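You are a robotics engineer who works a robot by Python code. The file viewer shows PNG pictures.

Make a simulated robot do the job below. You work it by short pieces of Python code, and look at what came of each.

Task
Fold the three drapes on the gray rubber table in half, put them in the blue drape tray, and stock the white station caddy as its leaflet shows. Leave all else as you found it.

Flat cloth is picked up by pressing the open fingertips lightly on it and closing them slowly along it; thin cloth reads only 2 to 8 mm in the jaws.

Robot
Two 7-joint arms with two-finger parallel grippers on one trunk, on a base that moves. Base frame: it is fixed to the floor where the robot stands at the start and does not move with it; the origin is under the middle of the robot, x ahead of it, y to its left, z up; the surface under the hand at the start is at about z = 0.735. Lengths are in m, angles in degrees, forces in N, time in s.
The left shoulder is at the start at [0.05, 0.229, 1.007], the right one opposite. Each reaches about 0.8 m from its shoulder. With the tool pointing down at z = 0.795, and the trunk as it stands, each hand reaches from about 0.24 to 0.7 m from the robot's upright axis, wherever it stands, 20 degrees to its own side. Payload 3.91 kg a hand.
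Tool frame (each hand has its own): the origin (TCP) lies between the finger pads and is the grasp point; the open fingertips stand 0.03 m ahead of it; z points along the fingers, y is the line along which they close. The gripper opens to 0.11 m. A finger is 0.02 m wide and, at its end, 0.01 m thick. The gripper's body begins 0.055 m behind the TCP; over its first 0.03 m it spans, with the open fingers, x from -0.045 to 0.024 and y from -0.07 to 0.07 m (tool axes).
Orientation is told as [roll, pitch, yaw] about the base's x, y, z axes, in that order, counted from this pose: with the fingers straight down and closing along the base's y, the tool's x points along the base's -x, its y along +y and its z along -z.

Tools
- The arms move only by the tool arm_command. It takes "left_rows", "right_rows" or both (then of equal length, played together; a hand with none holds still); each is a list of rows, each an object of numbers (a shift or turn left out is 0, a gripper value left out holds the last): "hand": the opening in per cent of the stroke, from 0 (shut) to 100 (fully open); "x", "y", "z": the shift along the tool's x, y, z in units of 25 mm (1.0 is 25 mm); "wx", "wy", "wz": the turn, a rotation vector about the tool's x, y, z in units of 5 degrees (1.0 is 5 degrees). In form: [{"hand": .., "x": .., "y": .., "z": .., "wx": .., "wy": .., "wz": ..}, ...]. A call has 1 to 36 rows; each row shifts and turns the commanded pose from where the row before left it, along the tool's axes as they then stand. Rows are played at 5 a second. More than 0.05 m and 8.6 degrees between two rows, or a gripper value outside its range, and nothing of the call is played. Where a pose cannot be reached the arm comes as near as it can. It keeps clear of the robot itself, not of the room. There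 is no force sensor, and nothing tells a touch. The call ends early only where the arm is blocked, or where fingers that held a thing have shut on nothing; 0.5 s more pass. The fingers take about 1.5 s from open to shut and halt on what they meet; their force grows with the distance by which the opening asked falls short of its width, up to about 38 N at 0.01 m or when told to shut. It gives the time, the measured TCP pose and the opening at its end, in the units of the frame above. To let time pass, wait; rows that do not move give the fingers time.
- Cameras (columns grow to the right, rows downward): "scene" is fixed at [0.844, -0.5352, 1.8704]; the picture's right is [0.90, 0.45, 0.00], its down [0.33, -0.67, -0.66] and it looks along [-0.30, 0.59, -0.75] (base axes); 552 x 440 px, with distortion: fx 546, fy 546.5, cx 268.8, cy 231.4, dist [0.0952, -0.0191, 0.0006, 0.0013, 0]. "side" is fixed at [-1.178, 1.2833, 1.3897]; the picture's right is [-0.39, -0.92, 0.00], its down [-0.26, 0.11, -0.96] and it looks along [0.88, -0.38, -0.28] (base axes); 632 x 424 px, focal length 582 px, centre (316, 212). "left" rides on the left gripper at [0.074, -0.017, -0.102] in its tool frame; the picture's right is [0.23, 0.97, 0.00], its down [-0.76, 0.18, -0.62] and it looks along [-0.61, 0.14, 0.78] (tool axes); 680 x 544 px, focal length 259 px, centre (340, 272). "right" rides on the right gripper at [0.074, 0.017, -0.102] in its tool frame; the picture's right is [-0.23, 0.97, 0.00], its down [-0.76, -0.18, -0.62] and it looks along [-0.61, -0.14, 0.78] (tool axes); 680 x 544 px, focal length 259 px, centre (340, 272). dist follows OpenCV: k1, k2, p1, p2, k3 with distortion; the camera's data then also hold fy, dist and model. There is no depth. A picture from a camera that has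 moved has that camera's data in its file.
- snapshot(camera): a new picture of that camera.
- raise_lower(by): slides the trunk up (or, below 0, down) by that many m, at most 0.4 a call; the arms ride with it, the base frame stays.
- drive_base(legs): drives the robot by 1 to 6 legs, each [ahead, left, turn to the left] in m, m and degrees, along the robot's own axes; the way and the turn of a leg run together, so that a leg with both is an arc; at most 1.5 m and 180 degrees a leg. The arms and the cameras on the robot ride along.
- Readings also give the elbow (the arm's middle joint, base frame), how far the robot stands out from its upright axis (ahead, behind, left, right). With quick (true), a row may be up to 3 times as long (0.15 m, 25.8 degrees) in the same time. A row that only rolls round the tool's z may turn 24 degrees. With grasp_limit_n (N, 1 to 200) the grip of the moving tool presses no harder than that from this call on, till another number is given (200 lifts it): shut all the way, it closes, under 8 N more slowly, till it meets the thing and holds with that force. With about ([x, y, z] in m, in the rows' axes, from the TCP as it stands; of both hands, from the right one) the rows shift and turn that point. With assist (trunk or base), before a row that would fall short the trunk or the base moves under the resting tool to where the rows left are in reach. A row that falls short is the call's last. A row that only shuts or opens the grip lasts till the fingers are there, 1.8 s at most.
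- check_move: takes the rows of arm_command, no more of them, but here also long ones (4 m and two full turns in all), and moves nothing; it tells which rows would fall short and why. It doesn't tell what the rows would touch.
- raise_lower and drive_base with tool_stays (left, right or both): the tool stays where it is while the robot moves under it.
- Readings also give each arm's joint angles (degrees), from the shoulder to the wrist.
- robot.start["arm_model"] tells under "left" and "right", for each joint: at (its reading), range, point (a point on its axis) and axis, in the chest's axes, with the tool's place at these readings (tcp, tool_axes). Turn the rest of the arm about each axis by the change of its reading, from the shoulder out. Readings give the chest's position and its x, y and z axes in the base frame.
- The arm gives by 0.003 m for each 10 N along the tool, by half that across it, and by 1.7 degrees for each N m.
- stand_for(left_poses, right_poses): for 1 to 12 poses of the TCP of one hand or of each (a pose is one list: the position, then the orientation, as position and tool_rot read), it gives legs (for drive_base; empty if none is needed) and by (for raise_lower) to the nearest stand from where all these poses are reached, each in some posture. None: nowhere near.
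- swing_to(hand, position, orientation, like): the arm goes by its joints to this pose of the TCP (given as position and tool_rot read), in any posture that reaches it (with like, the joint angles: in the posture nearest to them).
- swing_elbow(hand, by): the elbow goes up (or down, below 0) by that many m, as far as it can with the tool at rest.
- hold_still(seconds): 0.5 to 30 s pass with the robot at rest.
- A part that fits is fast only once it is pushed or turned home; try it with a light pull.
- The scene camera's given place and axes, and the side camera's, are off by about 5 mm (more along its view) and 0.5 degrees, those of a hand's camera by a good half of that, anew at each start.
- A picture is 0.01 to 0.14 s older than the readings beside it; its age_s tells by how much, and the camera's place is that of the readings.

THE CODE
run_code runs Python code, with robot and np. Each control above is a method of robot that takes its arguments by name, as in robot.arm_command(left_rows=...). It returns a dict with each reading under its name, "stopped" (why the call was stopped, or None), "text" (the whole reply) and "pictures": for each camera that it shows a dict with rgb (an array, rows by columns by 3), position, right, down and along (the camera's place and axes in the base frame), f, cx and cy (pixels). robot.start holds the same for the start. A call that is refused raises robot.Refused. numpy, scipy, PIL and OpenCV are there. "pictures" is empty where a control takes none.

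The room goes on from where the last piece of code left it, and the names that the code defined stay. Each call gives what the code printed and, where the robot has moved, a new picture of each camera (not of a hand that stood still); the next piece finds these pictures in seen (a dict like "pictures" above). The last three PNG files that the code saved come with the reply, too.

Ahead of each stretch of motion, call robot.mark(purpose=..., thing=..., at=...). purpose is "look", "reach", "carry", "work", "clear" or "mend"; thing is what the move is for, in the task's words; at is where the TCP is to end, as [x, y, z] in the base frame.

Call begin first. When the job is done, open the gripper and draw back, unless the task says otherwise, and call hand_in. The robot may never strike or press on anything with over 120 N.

Request:
begin()

```text
The code runs in /workdir/runs/start0.
time_s: 0.0
left_position: [0.3709, 0.3991, 0.9893]
left_tool_rot: [-0.2, 0.0, 0.2]
left_finger_gap: 0.1098
left_joint angles: [-9.4, 115.6, 23.8, 105.2, 118.1, -95.0, 24.3]
left_elbow: [0.091, 0.5051, 1.1431]
right_position: [0.4679, 0.0044, 0.9978]
right_tool_rot: [0.3, 0.1, 0.1]
right_finger_gap: 0.1098
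right_joint angles: [115.6, 9.2, -93.3, 73.8, -65.6, 97.5, -114.4]
right_elbow: [0.329, -0.2589, 1.1388]
trunk travel left (down, up): [-0.227, 0.276]
robot x, y, heading: [0.0024, 0.0041, 0.1]
stands out: [0.51, 0.3, 0.58, 0.32]
chest position: [-0.0001, -0.0001, 1.0067]
chest axes: [[1.0, 0.0, 0.0], [0.0, 1.0, 0.0], [0.0, 0.0, 1.0]]
at 0 s; pictures: scene, right, left, side
```

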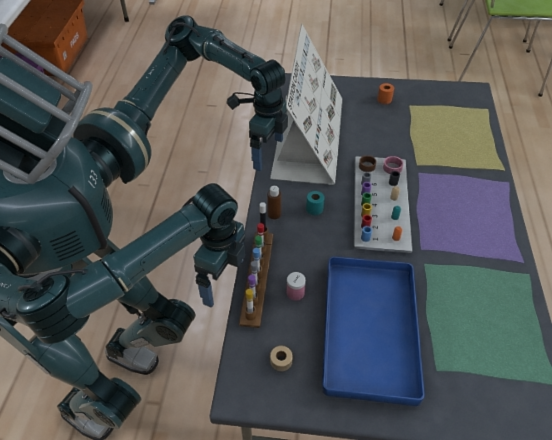

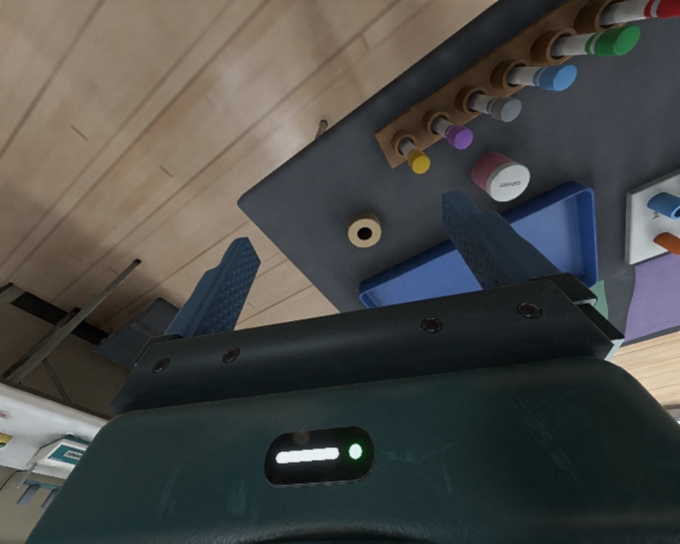

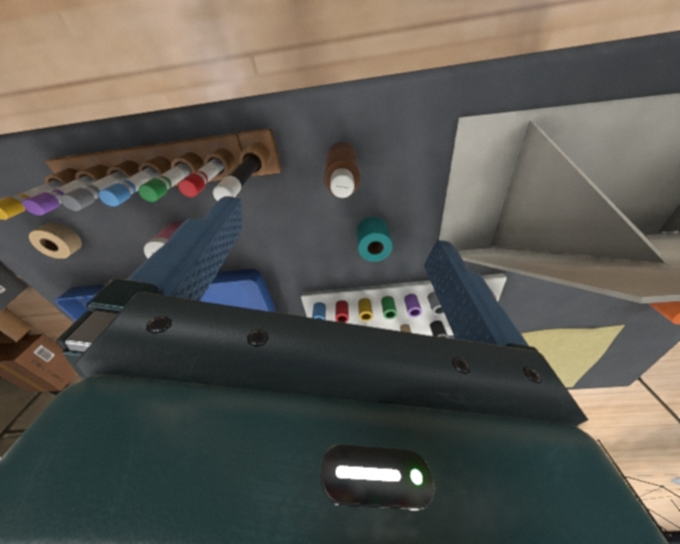

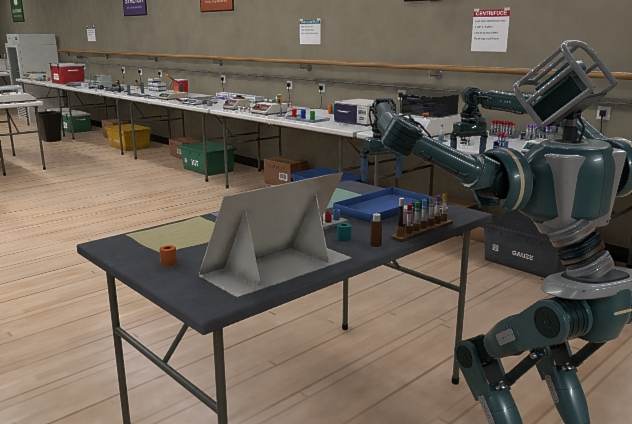

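```python
import numpy as np, cv2, os
from PIL import Image
print(robot.start.keys())
for k,v in robot.start.items():
    if k not in('pictures','text'): print(k,v)
P=robot.start['pictures']
for k,v in P.items():
    print(k,{a:(b if a!='rgb' else b.shape) for a,b in v.items()})
def crop(pic,x0,y0,x1,y1,s,name):
    im=pic['rgb'] if isinstance(pic,dict) else pic
    c=Image.fromarray(im[y0:y1,x0:x1]).resize((int((x1-x0)*s),int((y1-y0)*s)),Image.LANCZOS)
    c.save(name); return c
crop(P['scene'],200,0,552,440,3,'a.png')
crop(P['scene'],260,10,370,200,6,'b.png')
crop(P['scene'],330,140,440,270,8,'c.png')
print(os.getcwd(), os.listdir('.'))
```

```text
dict_keys(['stopped', 'text', 'time_s', 'left_position', 'left_tool_rot', 'left_finger_gap', 'left_joint angles', 'left_elbow', 'right_position', 'right_tool_rot', 'right_finger_gap', 'right_joint angles', 'right_elbow', 'trunk travel left (down, up)', 'robot x, y, heading', 'stands out', 'chest position', 'chest axes', 'pictures', 'arm_model'])
stopped None
time_s 0.0
left_position [0.3709, 0.3991, 0.9893]
left_tool_rot [-0.2, 0.0, 0.2]
left_finger_gap 0.1098
left_joint angles [-9.4, 115.6, 23.8, 105.2, 118.1, -95.0, 24.3]
left_elbow [0.091, 0.5051, 1.1431]
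right_position [0.4679, 0.0044, 0.9978]
right_tool_rot [0.3, 0.1, 0.1]
right_finger_gap 0.1098
right_joint angles [115.6, 9.2, -93.3, 73.8, -65.6, 97.5, -114.4]
right_elbow [0.329, -0.2589, 1.1388]
trunk travel left (down, up) [-0.227, 0.276]
robot x, y, heading [0.0024, 0.0041, 0.1]
stands out [0.51, 0.3, 0.58, 0.32]
chest position [-0.0001, -0.0001, 1.0067]
chest axes [[1.0, 0.0, 0.0], [0.0, 1.0, 0.0], [0.0, 0.0, 1.0]]
arm_model {'left': {'at': [-9.44, 115.65, 23.78, 105.23, 118.14, -94.97, 24.26], 'range': [[-66.0, 170.0], [-23.0, 147.0], [-147.0, 147.0], [2.0, 144.0], [-164.0, 164.0], [-115.0, 115.0], [-172.0, 172.0]], 'point': [[0.05, 0.1646, 0.0], [0.05, 0.229, 0.0], [0.0566, 0.3128, 0.0397], [0.0913, 0.505, 0.1365], [0.185, 0.4826, 0.1544], [0.3707, 0.3999, 0.1726], [0.3707, 0.3997, 0.1176]], 'axis': [[0.0, -1.0, 0.0], [0.9864, 0.0, -0.1641], [-0.071, -0.9015, -0.4269], [0.2624, 0.3961, -0.8799], [-0.9099, 0.4051, -0.089], [-0.407, -0.9134, 0.0034], [-0.0008, 0.0041, 1.0]], 'slides': [False, False, False, False, False, False, False], 'tcp': [0.3708, 0.3991, -0.0174], 'tool_axes': [[-1.0, -0.0043, -0.0008], [-0.0043, 1.0, -0.0041], [0.0008, -0.0041, -1.0]]}, 'right': {'at': [115.62, 9.15, -93.33, 73.83, -65.65, 97.53, -114.45], 'range': [[-66.0, 170.0], [-23.0, 147.0], [-147.0, 147.0], [2.0, 144.0], [-164.0, 164.0], [-115.0, 115.0], [-172.0, 172.0]], 'point': [[0.05, -0.1646, 0.0], [0.05, -0.229, 0.0], [0.1328, -0.2438, 0.0397], [0.3293, -0.2586, 0.1326], [0.3848, -0.1805, 0.1537], [0.4684, 0.0035, 0.1811], [0.4683, 0.0038, 0.1261]], 'axis': [[0.0, -1.0, 0.0], [0.4323, 0.0, -0.9017], [0.8902, -0.1591, 0.4268], [-0.4233, 0.0573, 0.9042], [0.4095, 0.9023, 0.1345], [-0.9108, 0.4129, 0.0035], [-0.0017, 0.0046, -1.0]], 'slides': [False, False, False, False, False, False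, False], 'tcp': [0.468, 0.0044, -0.0089], 'tool_axes': [[-1.0, -0.0011, 0.0017], [-0.0011, 1.0, 0.0046], [-0.0017, 0.0046, -1.0]]}}
scene {'position': array([ 0.844 , -0.5352,  1.8704]), 'right': array([0.8954, 0.4452, 0.    ]), 'down': array([ 0.3328, -0.6693, -0.6643]), 'along': array([-0.2957,  0.5948, -0.7475]), 'f': 546.0, 'cx': 268.8, 'cy': 231.4, 'fy': 546.5, 'dist': array([ 0.0952, -0.0191,  0.0006,  0.0013,  0.    ]), 'model': 'radial', 'age_s': 0.082, 'rgb': (440, 552, 3)}
right {'position': array([0.3942, 0.0207, 1.1006]), 'right': array([0.2269, 0.9739, 0.0052]), 'down': array([ 0.7617, -0.1808,  0.6223]), 'along': array([ 0.6069, -0.1372, -0.7828]), 'f': 258.7, 'cx': 340.0, 'cy': 272.0, 'age_s': 0.025, 'rgb': (544, 680, 3)}
left {'position': array([0.2968, 0.3827, 1.092 ]), 'right': array([-0.2306,  0.9731, -0.0039]), 'down': array([0.7595, 0.1826, 0.6245]), 'along': array([ 0.6083,  0.141 , -0.7811]), 'f': 258.7, 'cx': 340.0, 'cy': 272.0, 'age_s': 0.038, 'rgb': (544, 680, 3)}
side {'position': array([-1.178 ,  1.2833,  1.3897]), 'right': array([-0.392, -0.92 ,  0.   ]), 'down': array([-0.2602,  0.1109, -0.9592]), 'along': array([ 0.8824, -0.376 , -0.2828]), 'f': 582.5, 'cx': 316.0, 'cy': 212.0, 'age_s': 0.104, 'rgb': (424, 632, 3)}
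/workdir/runs/start0 ['now.json', '.link', '.new', 'a.png', '.mark', 'c.png', '.shown', 'printed.txt', 'pics', 'b.png']
at 0 s; pictures: a.png, b.png, c.png
```

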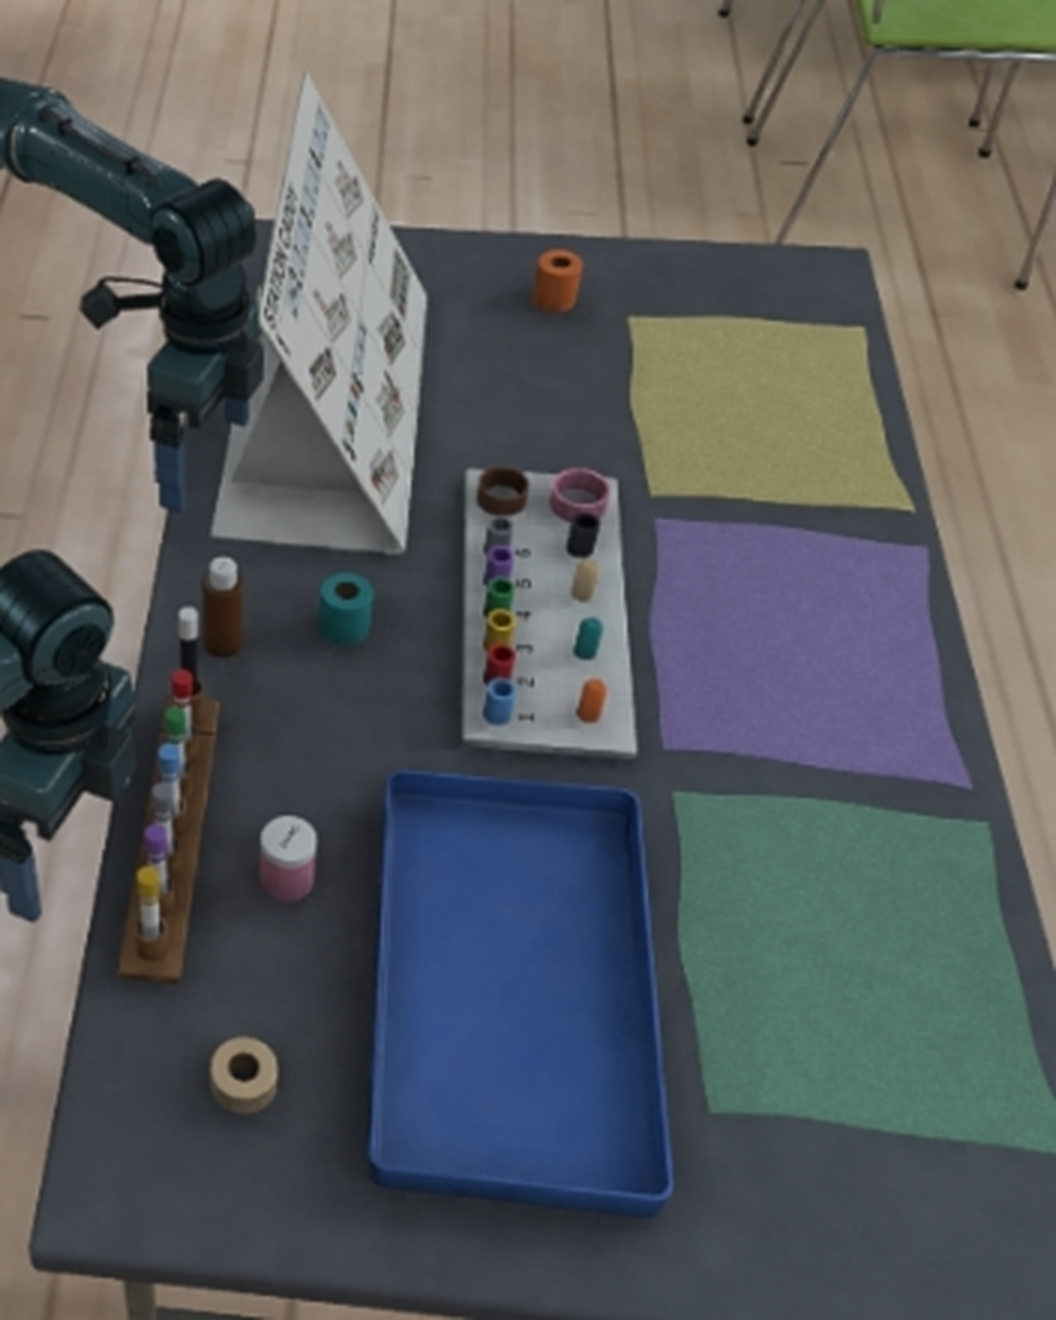

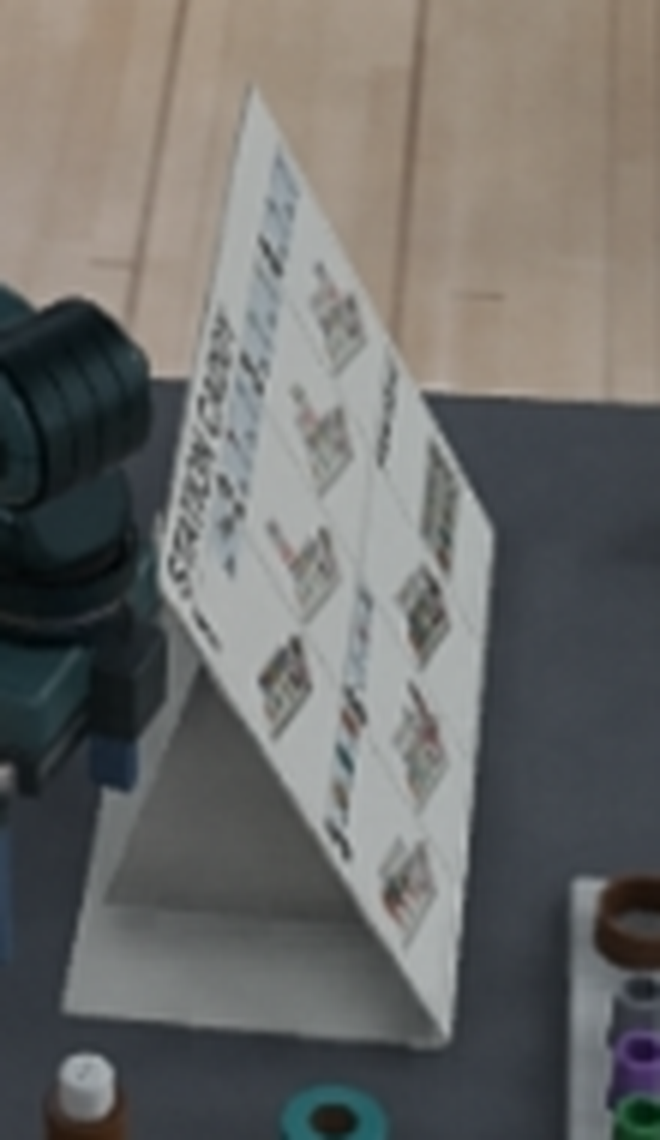

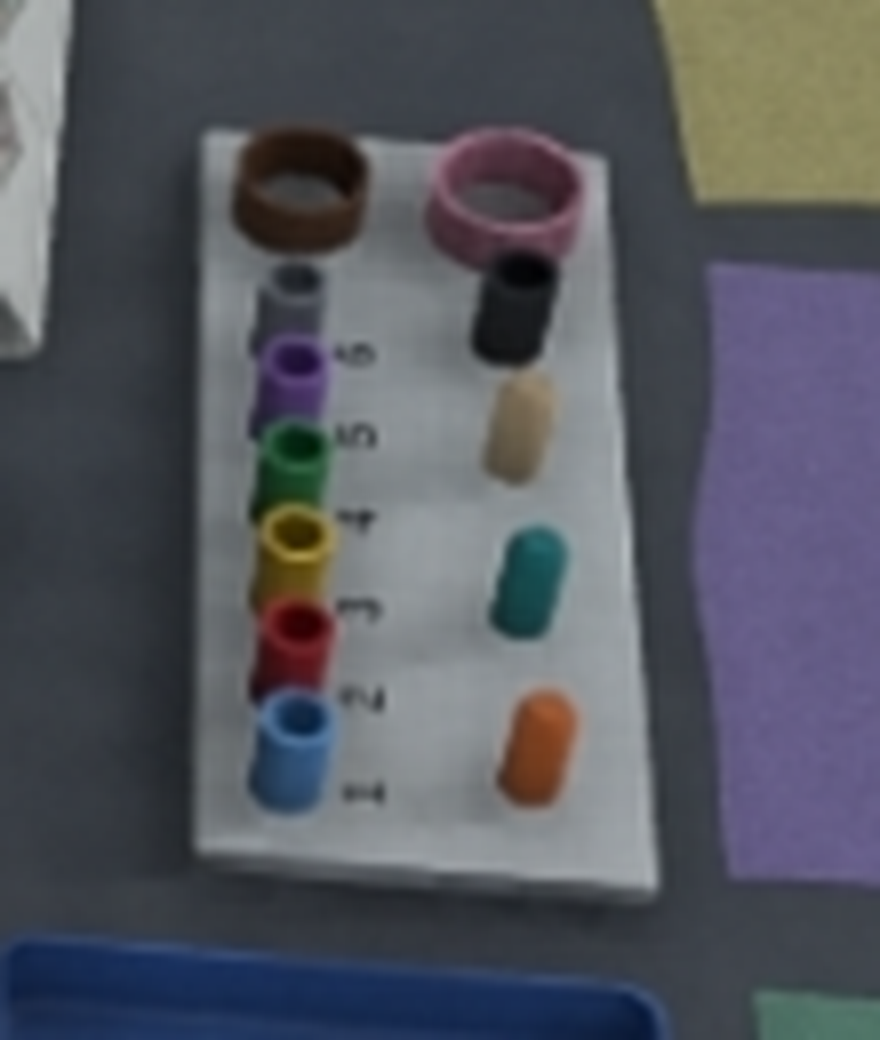

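```python
from scipy.spatial.transform import Rotation as Rot
def camK(p):
    return np.array([[p['f'],0,p['cx']],[0,p.get('fy',p['f']),p['cy']],[0,0,1.]]), np.array(p.get('dist',np.zeros(5)),float)
def camR(p):
    R=np.array([p['right'],p['down'],p['along']],float)
    u,s,vt=np.linalg.svd(R); return u@vt
def proj(p,X):
    X=np.atleast_2d(np.array(X,float)); K,d=camK(p); R=camR(p)
    c=(X-p['position'])@R.T
    x=c[:,0]/c[:,2]; y=c[:,1]/c[:,2]
    r2=x*x+y*y; k=1+d[0]*r2+d[1]*r2**2+d[4]*r2**3
    xd=x*k+2*d[2]*x*y+d[3]*(r2+2*x*x); yd=y*k+d[2]*(r2+2*y*y)+2*d[3]*x*y
    uv=np.stack([K[0,0]*xd+K[0,2],K[1,1]*yd+K[1,2]],1)
    uv[c[:,2]<=0]=-1e4
    return uv
def ray(p,u,v):
    K,d=camK(p)
    n=cv2.undistortPoints(np.array([[[u,v]]],float),K,d)[0,0]
    r=camR(p).T@np.array([n[0],n[1],1]); return r/np.linalg.norm(r)
def onz(p,u,v,z):
    r=ray(p,u,v); return p['position']+r*(z-p['position'][2])/r[2]
def tri(obs):
    A=np.zeros((3,3));b=np.zeros(3)
    for p,u,v in obs:
        r=ray(p,u,v); M=np.eye(3)-np.outer(r,r); A+=M; b+=M@p['position']
    X=np.linalg.solve(A,b)
    return X,[np.round(proj(p,X)[0]-[u,v],1).tolist() for p,u,v in obs]
def plane_view(p,O,U,V,nu,nv,interp=cv2.INTER_CUBIC):
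    ii,jj=np.meshgrid(np.arange(nu),np.arange(nv))
    X=np.array(O)+ii.reshape(-1,1)*np.array(U)+jj.reshape(-1,1)*np.array(V)
    uv=proj(p,X).astype(np.float32)
    return cv2.remap(p['rgb'],uv[:,0].reshape(nv,nu),uv[:,1].reshape(nv,nu),interp)
def topdown(p,x0,x1,y0,y1,z,res,name,grid=0.1):
    # x to the right, y up
    nu=int((x1-x0)/res); nv=int((y1-y0)/res)
    im=plane_view(p,[x0,y1,z],[res,0,0],[0,-res,0],nu,nv).copy()
    if grid:
        ov=im.copy()
        for x in np.arange(np.ceil(x0/grid)*grid,x1,grid):
            u=int(round((x-x0)/res)); cv2.line(ov,(u,0),(u,nv),(255,255,0),1); cv2.putText(im,'%.2f'%x,(u+2,12),0,0.4,(255,255,0),1);cv2.putText(ov,'%.2f'%x,(u+2,12),0,0.4,(255,255,0),1)
        for y in np.arange(np.ceil(y0/grid)*grid,y1,grid):
            v=int(round((y1-y)/res)); cv2.line(ov,(0,v),(nu,v),(255,255,0),1); cv2.putText(im,'%.2f'%y,(2,v-2),0,0.4,(255,255,0),1);cv2.putText(ov,'%.2f'%y,(2,v-2),0,0.4,(255,255,0),1)
        im=cv2.addWeighted(im,0.7,ov,0.3,0)
    if name: Image.fromarray(im).save(name)
    return im
S0=P['scene']; D0=P['side']; L0=P['left']; R0=P['right']
topdown(S0,-0.2,1.5,-0.4,1.5,0.735,0.0016,'a.png')
crop(D0,60,140,510,424,3,'b.png')
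for n,(u,v) in dict(a=(211,417),b=(489,83),c=(290,73),d=(552,440)).items(): print(n,onz(S0,u,v,0.735))
for n,(u,v) in dict(a=(77,246),b=(204,322),c=(491,214)).items(): print(n,onz(D0,u,v,0.735))
print(tri([(S0,211,417),(D0,491,214),(R0,237,203)]))
print(tri([(S0,489,83),(D0,77,246)]))
```

```text
a [ 0.51889923 -0.15670986  0.735     ]
b [0.78249083 1.3516864  0.735     ]
c [0.11533456 1.10651    0.735     ]
d [1.15856256 0.1182801  0.735     ]
a [0.80861818 1.29864577 0.735     ]
b [0.10423087 1.03187825 0.735     ]
c [ 0.56962056 -0.20861331  0.735     ]
(array([ 0.51664044, -0.16036903,  0.74958747]), [[-2.4, -1.9], [-0.8, 1.4], [-1.0, 5.1]])
(array([0.781272  , 1.30337561, 0.75298208]), [[-1.8, 2.6], [-1.9, -2.4]])
at 0 s; pictures: a.png, b.png
```

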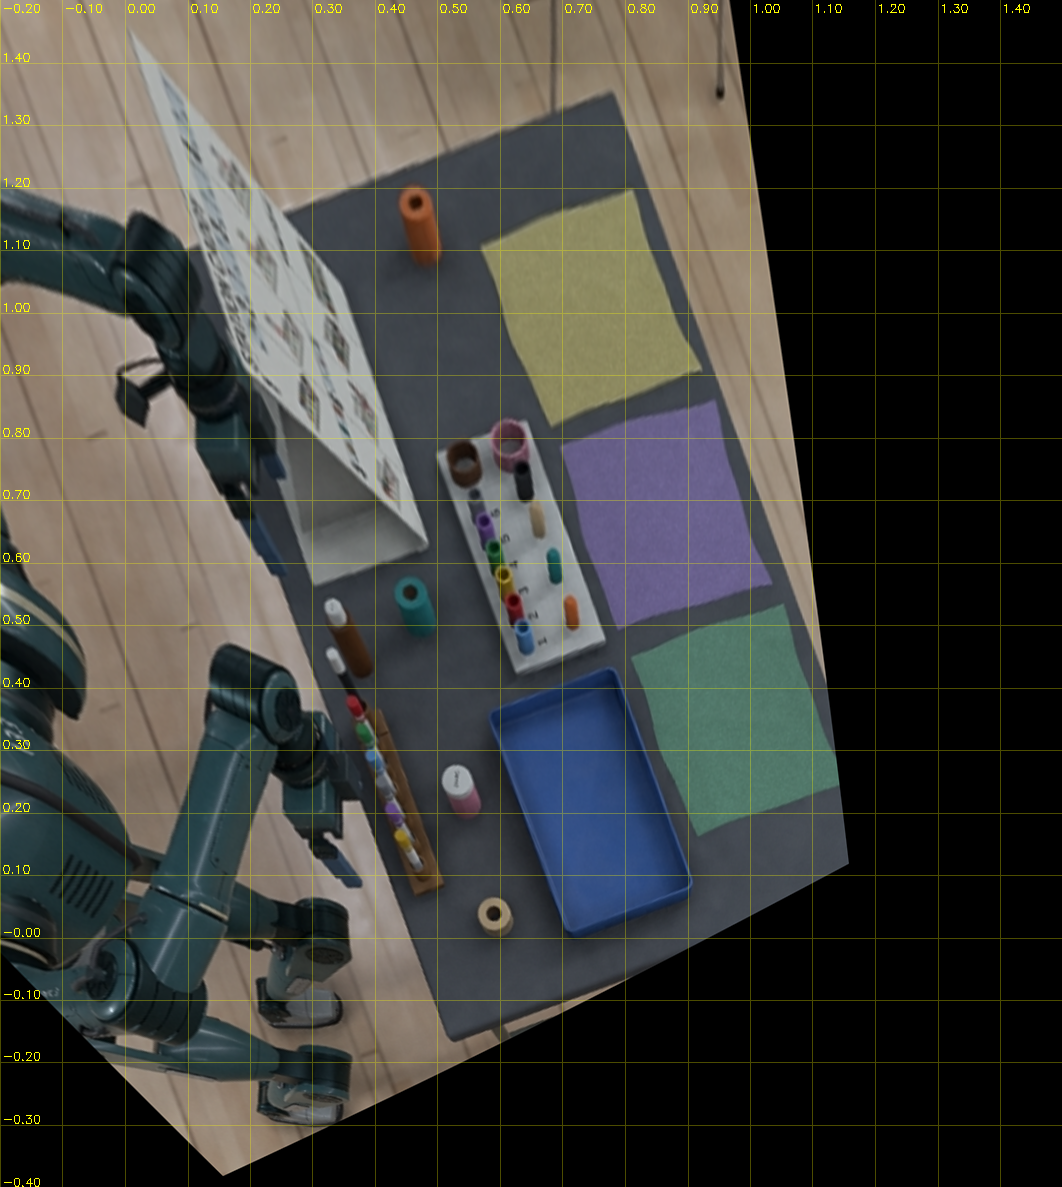

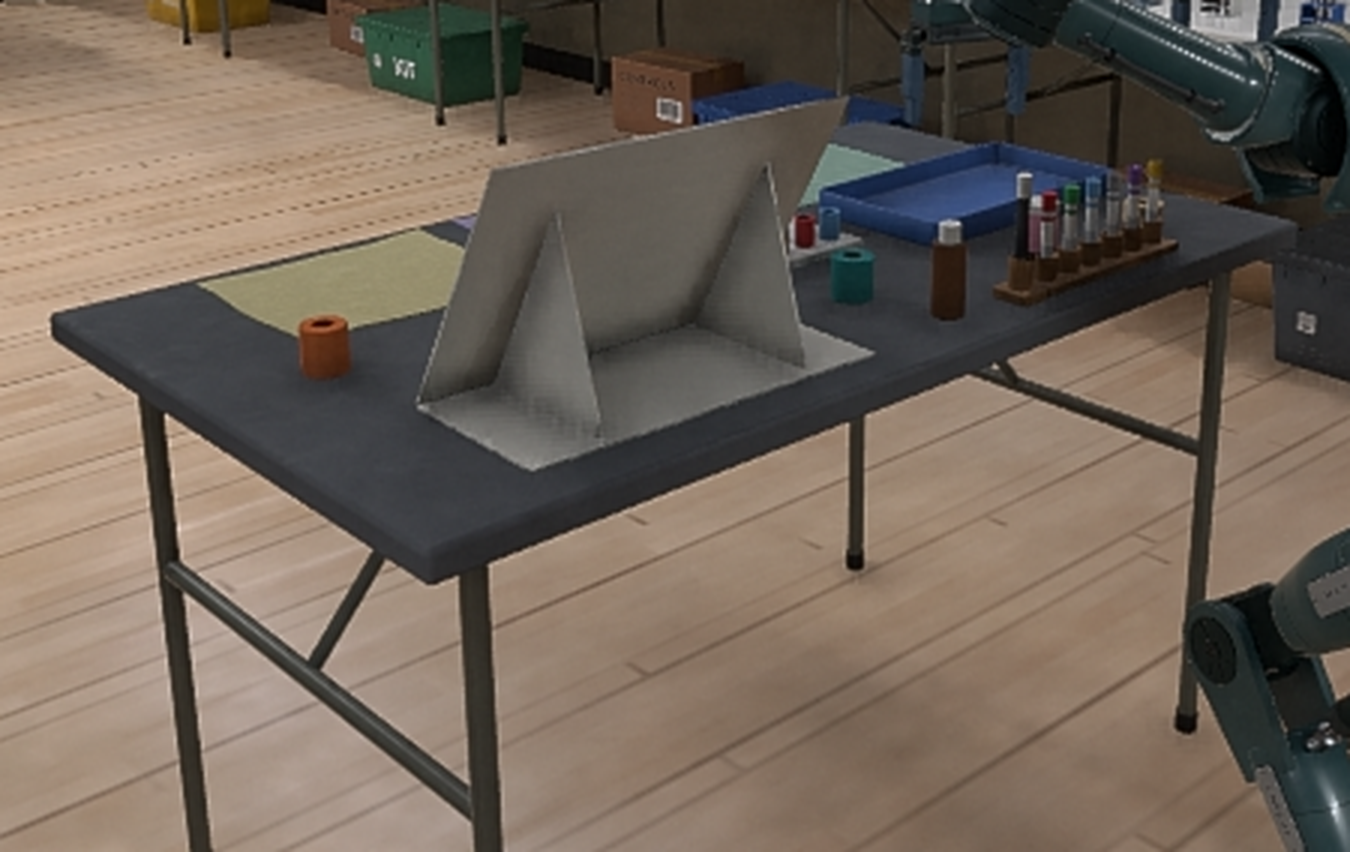

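```python
a=topdown(D0,-1,5,-3,3,0.0,0.006,'a.png',grid=0.5)
b=topdown(S0,-1.5,2.5,-1,3.5,0.0,0.005,'b.png',grid=0.5)
# leaflet corners
for n,o in dict(topnear=[(S0,287,107),(D0,342,173)],topfar=[(S0,302,24.5),(D0,224.5,196.5)],botfar=[(S0,342.5,99),(D0,199,276)],basenear=[(S0,271,178.5),(D0,352,257.5)]).items(): print(n,tri(o))
print(onz(S0,334.5,184,0.737),onz(S0,342.5,99,0.737))
crop(D0,330,0,632,424,3,'c.png')
```

```text
topnear (array([0.35325735, 0.55077718, 1.01357962]), [[-1.3, 1.3], [-1.2, -1.0]])
topfar (array([0.21866891, 0.94310704, 1.01708165]), [[-1.2, 1.9], [-1.7, -1.9]])
botfar (array([0.3585816 , 0.99460598, 0.75774389]), [[-1.8, 2.1], [-2.4, -2.2]])
basenear (array([0.31337807, 0.53477527, 0.7573022 ]), [[-1.8, 1.3], [-1.9, -1.0]])
[0.48745924 0.62479145 0.737     ] [0.35050489 1.0375494  0.737     ]
at 0 s; pictures: a.png, b.png, c.png
```

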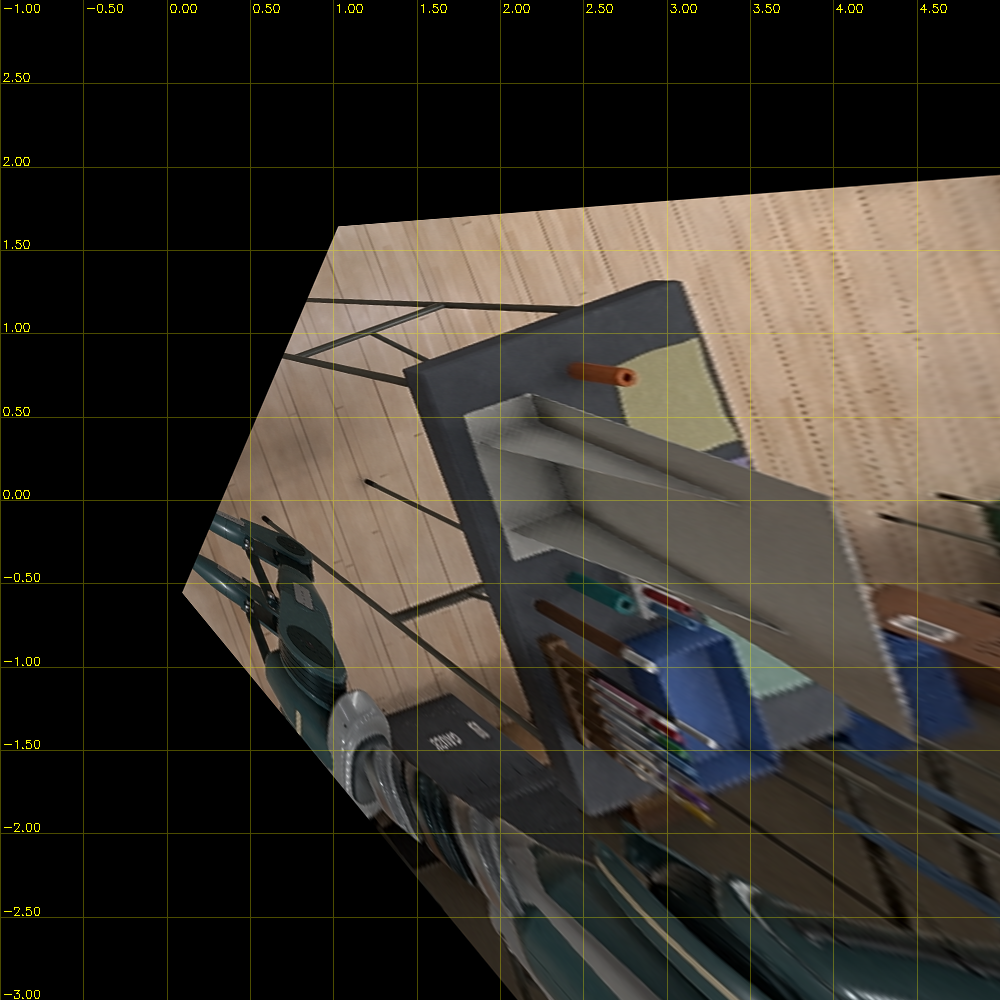

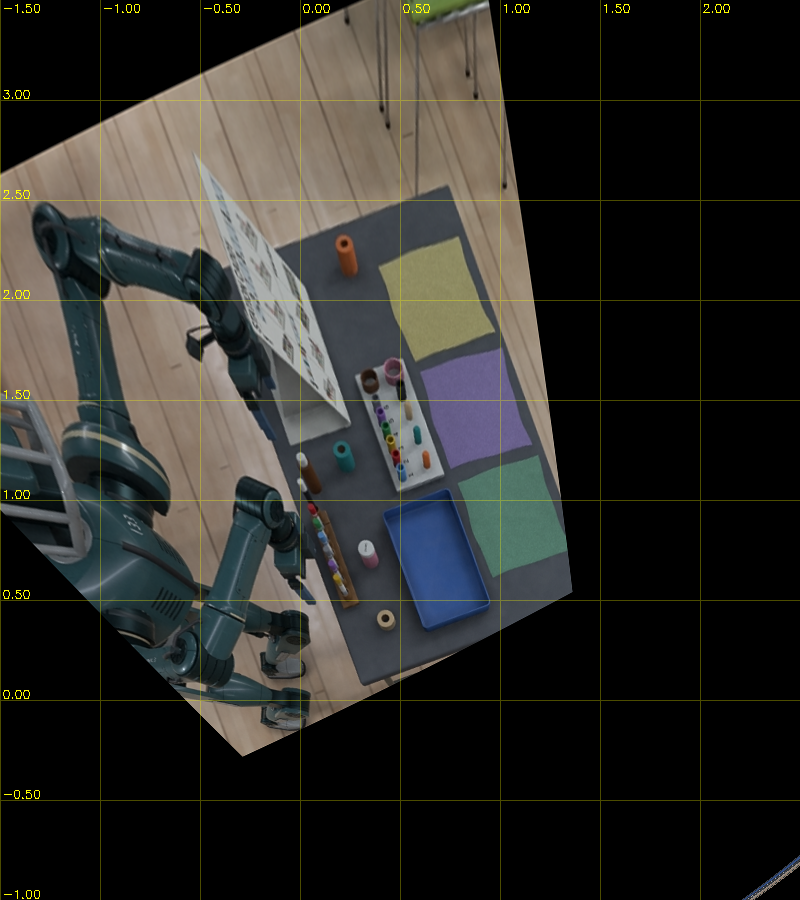

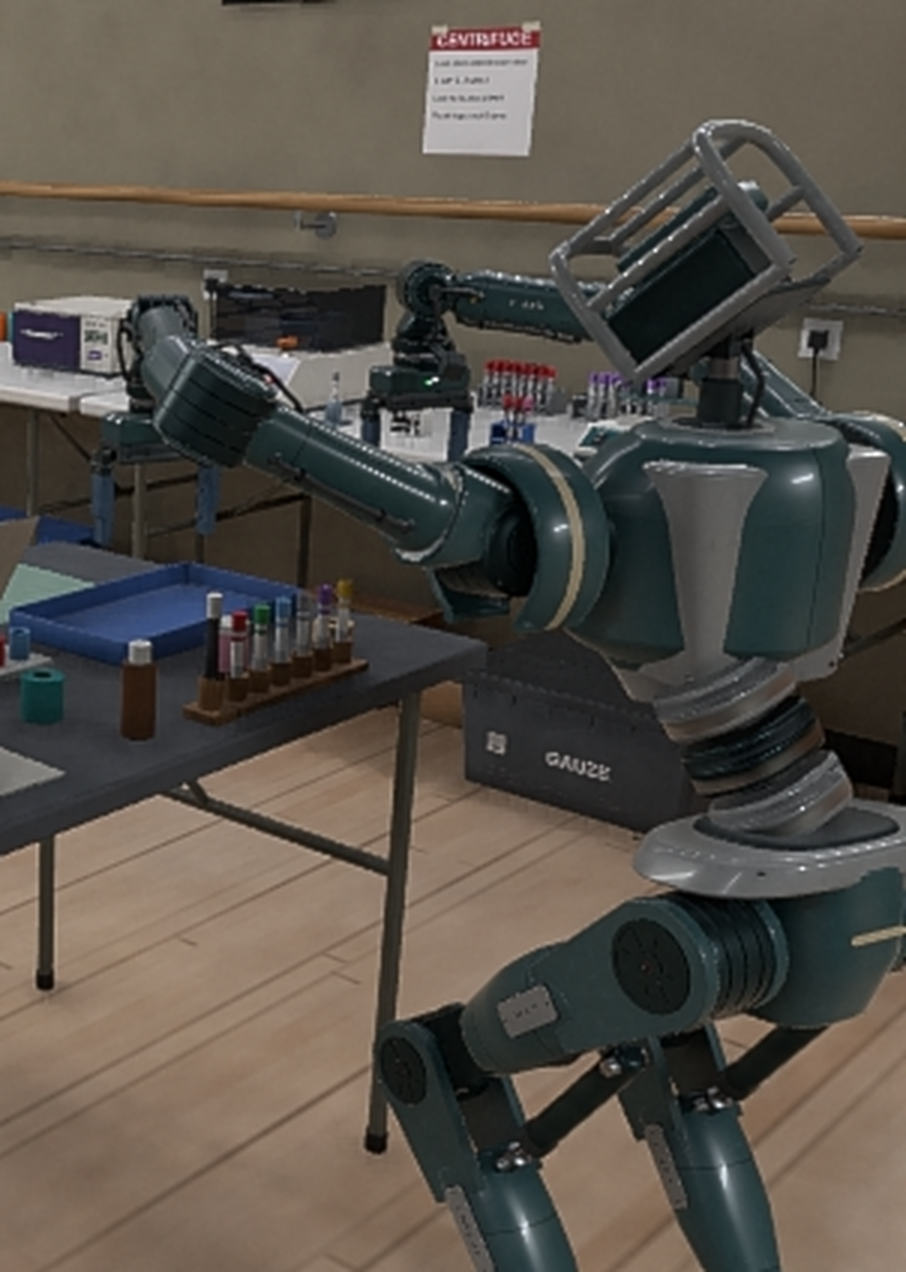

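```python
ims=[robot.snapshot(camera='scene')['pictures']['scene']['rgb'].astype(float) for i in range(8)]
avg=np.mean(ims,0).astype(np.uint8)
print(np.std(ims,0).mean())
S0a=dict(S0); S0a['rgb']=avg
src=np.float32([[286.7,107],[302,24],[342.8,99],[334.5,184]])
W,H=1300,900
dst=np.float32([[0,0],[W,0],[W,H],[0,H]])
M=cv2.getPerspectiveTransform(src,dst)
Image.fromarray(cv2.warpPerspective(avg,M,(W,H),flags=cv2.INTER_LANCZOS4)).save('a.png')
crop(L0,0,100,520,360,2.5,'b.png')
crop(R0,330,0,680,320,3.5,'c.png')
```

```text
0.6020375620466074
at 0 s; pictures: a.png, b.png, c.png
```

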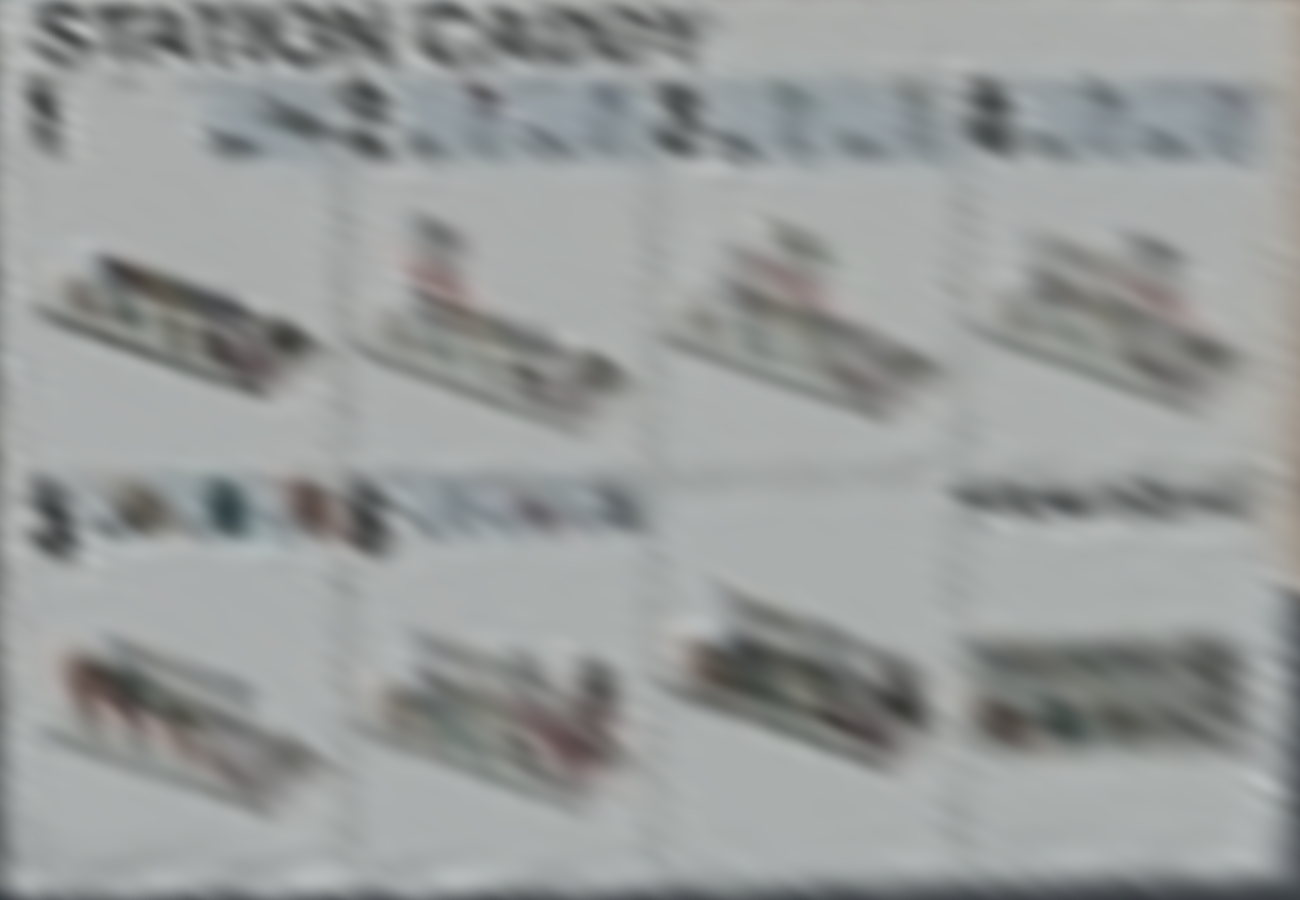

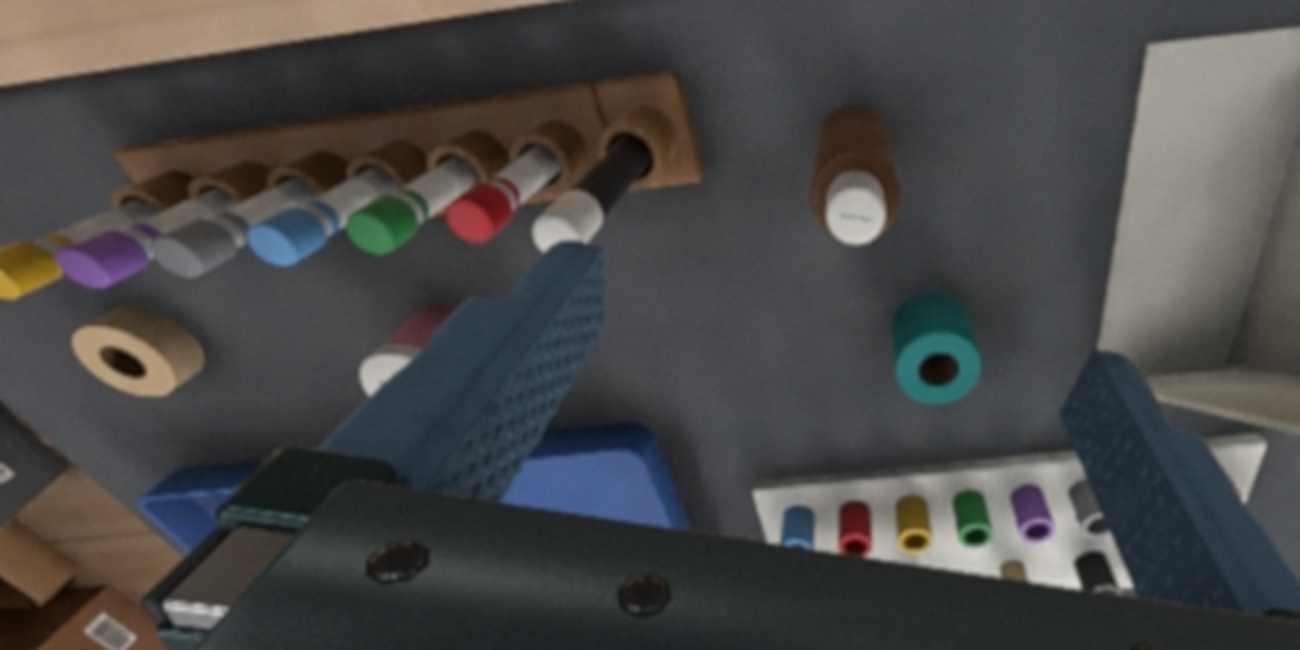

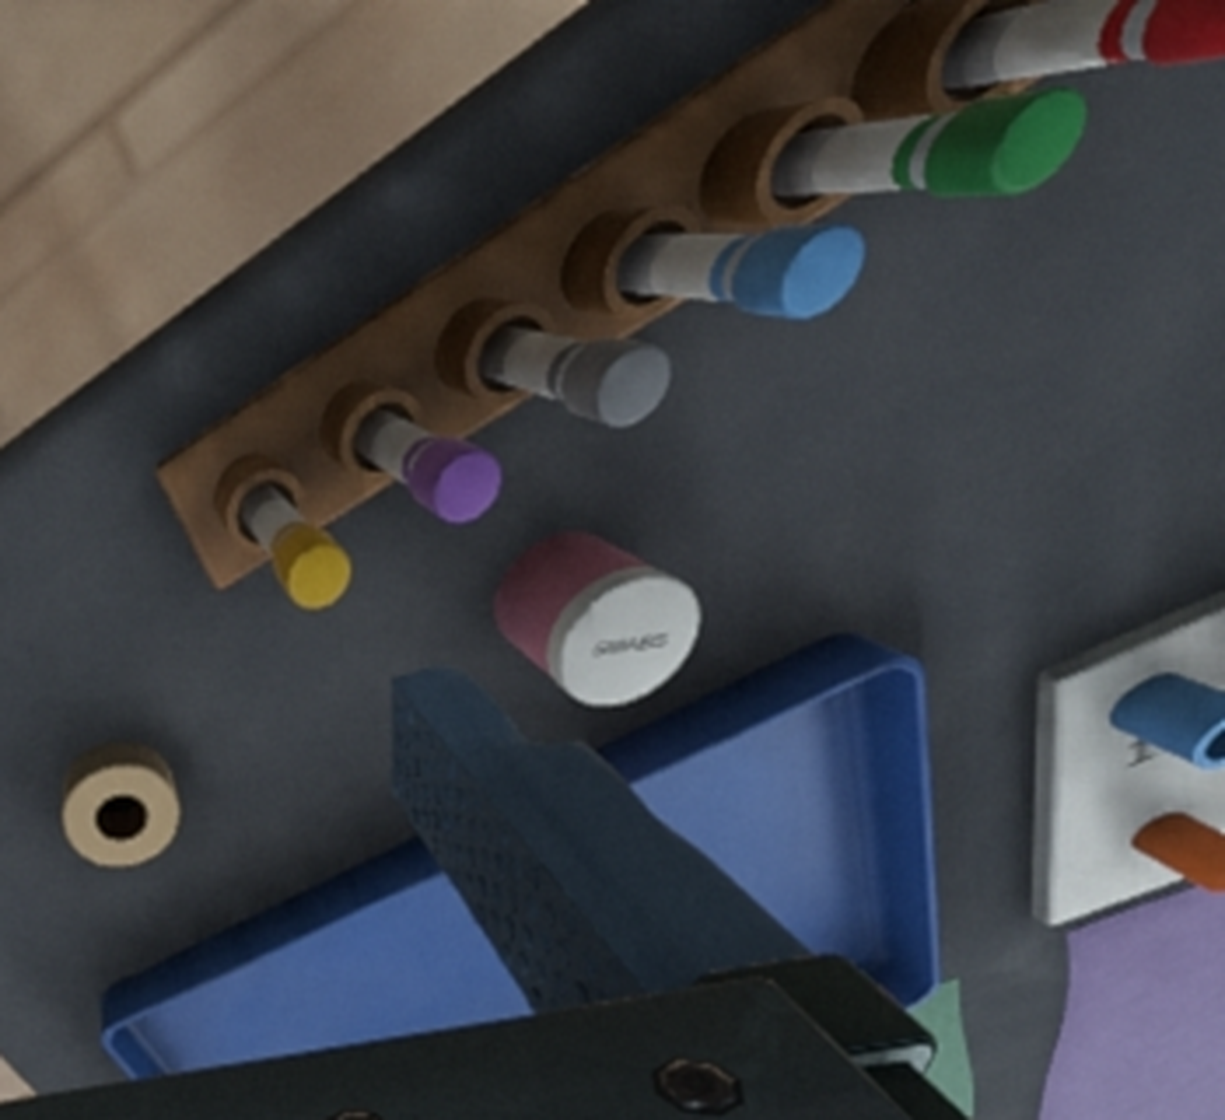

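```python
def gcrop(pic,x0,y0,x1,y1,s,name=None,step=10,pts=None):
    im=pic['rgb']
    H,W=im.shape[:2]
    M=np.float32([[1/s,0,x0+0.5/s-0.5],[0,1/s,y0+0.5/s-0.5]])
    c=cv2.warpAffine(im,M,(int((x1-x0)*s),int((y1-y0)*s)),flags=cv2.INTER_CUBIC|cv2.WARP_INVERSE_MAP)
    ov=c.copy()
    if step:
      for x in range(int(np.ceil(x0/step))*step,int(x1),step):
        u=int((x-x0+0.5)*s); cv2.line(ov,(u,0),(u,c.shape[0]),(255,255,0),1)
      for y in range(int(np.ceil(y0/step))*step,int(y1),step):
        v=int((y-y0+0.5)*s); cv2.line(ov,(0,v),(c.shape[1],v),(255,255,0),1)
      c=cv2.addWeighted(c,0.8,ov,0.2,0)
      for x in range(int(np.ceil(x0/step))*step,int(x1),step):
        cv2.putText(c,str(x),(int((x-x0+0.5)*s)+1,10),0,0.35,(255,255,0),1)
      for y in range(int(np.ceil(y0/step))*step,int(y1),step):
        cv2.putText(c,str(y),(1,int((y-y0+0.5)*s)-1),0,0.35,(255,255,0),1)
    if pts is not None:
        for u,v in pts:
            if abs(u)<5000 and abs(v)<5000: cv2.circle(c,(int((u-x0+0.5)*s*16),int((v-y0+0.5)*s*16)),20,(255,0,255),-1,cv2.LINE_AA,4)
    if name: Image.fromarray(c).save(name)
    return c
gcrop(S0a,200,170,340,430,5,'a.png')
gcrop(D0,300,180,500,270,7,'b.png')
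gcrop(L0,0,120,470,340,3,'c.png',step=20)
```

```text
at 0 s; pictures: a.png, b.png, c.png
```

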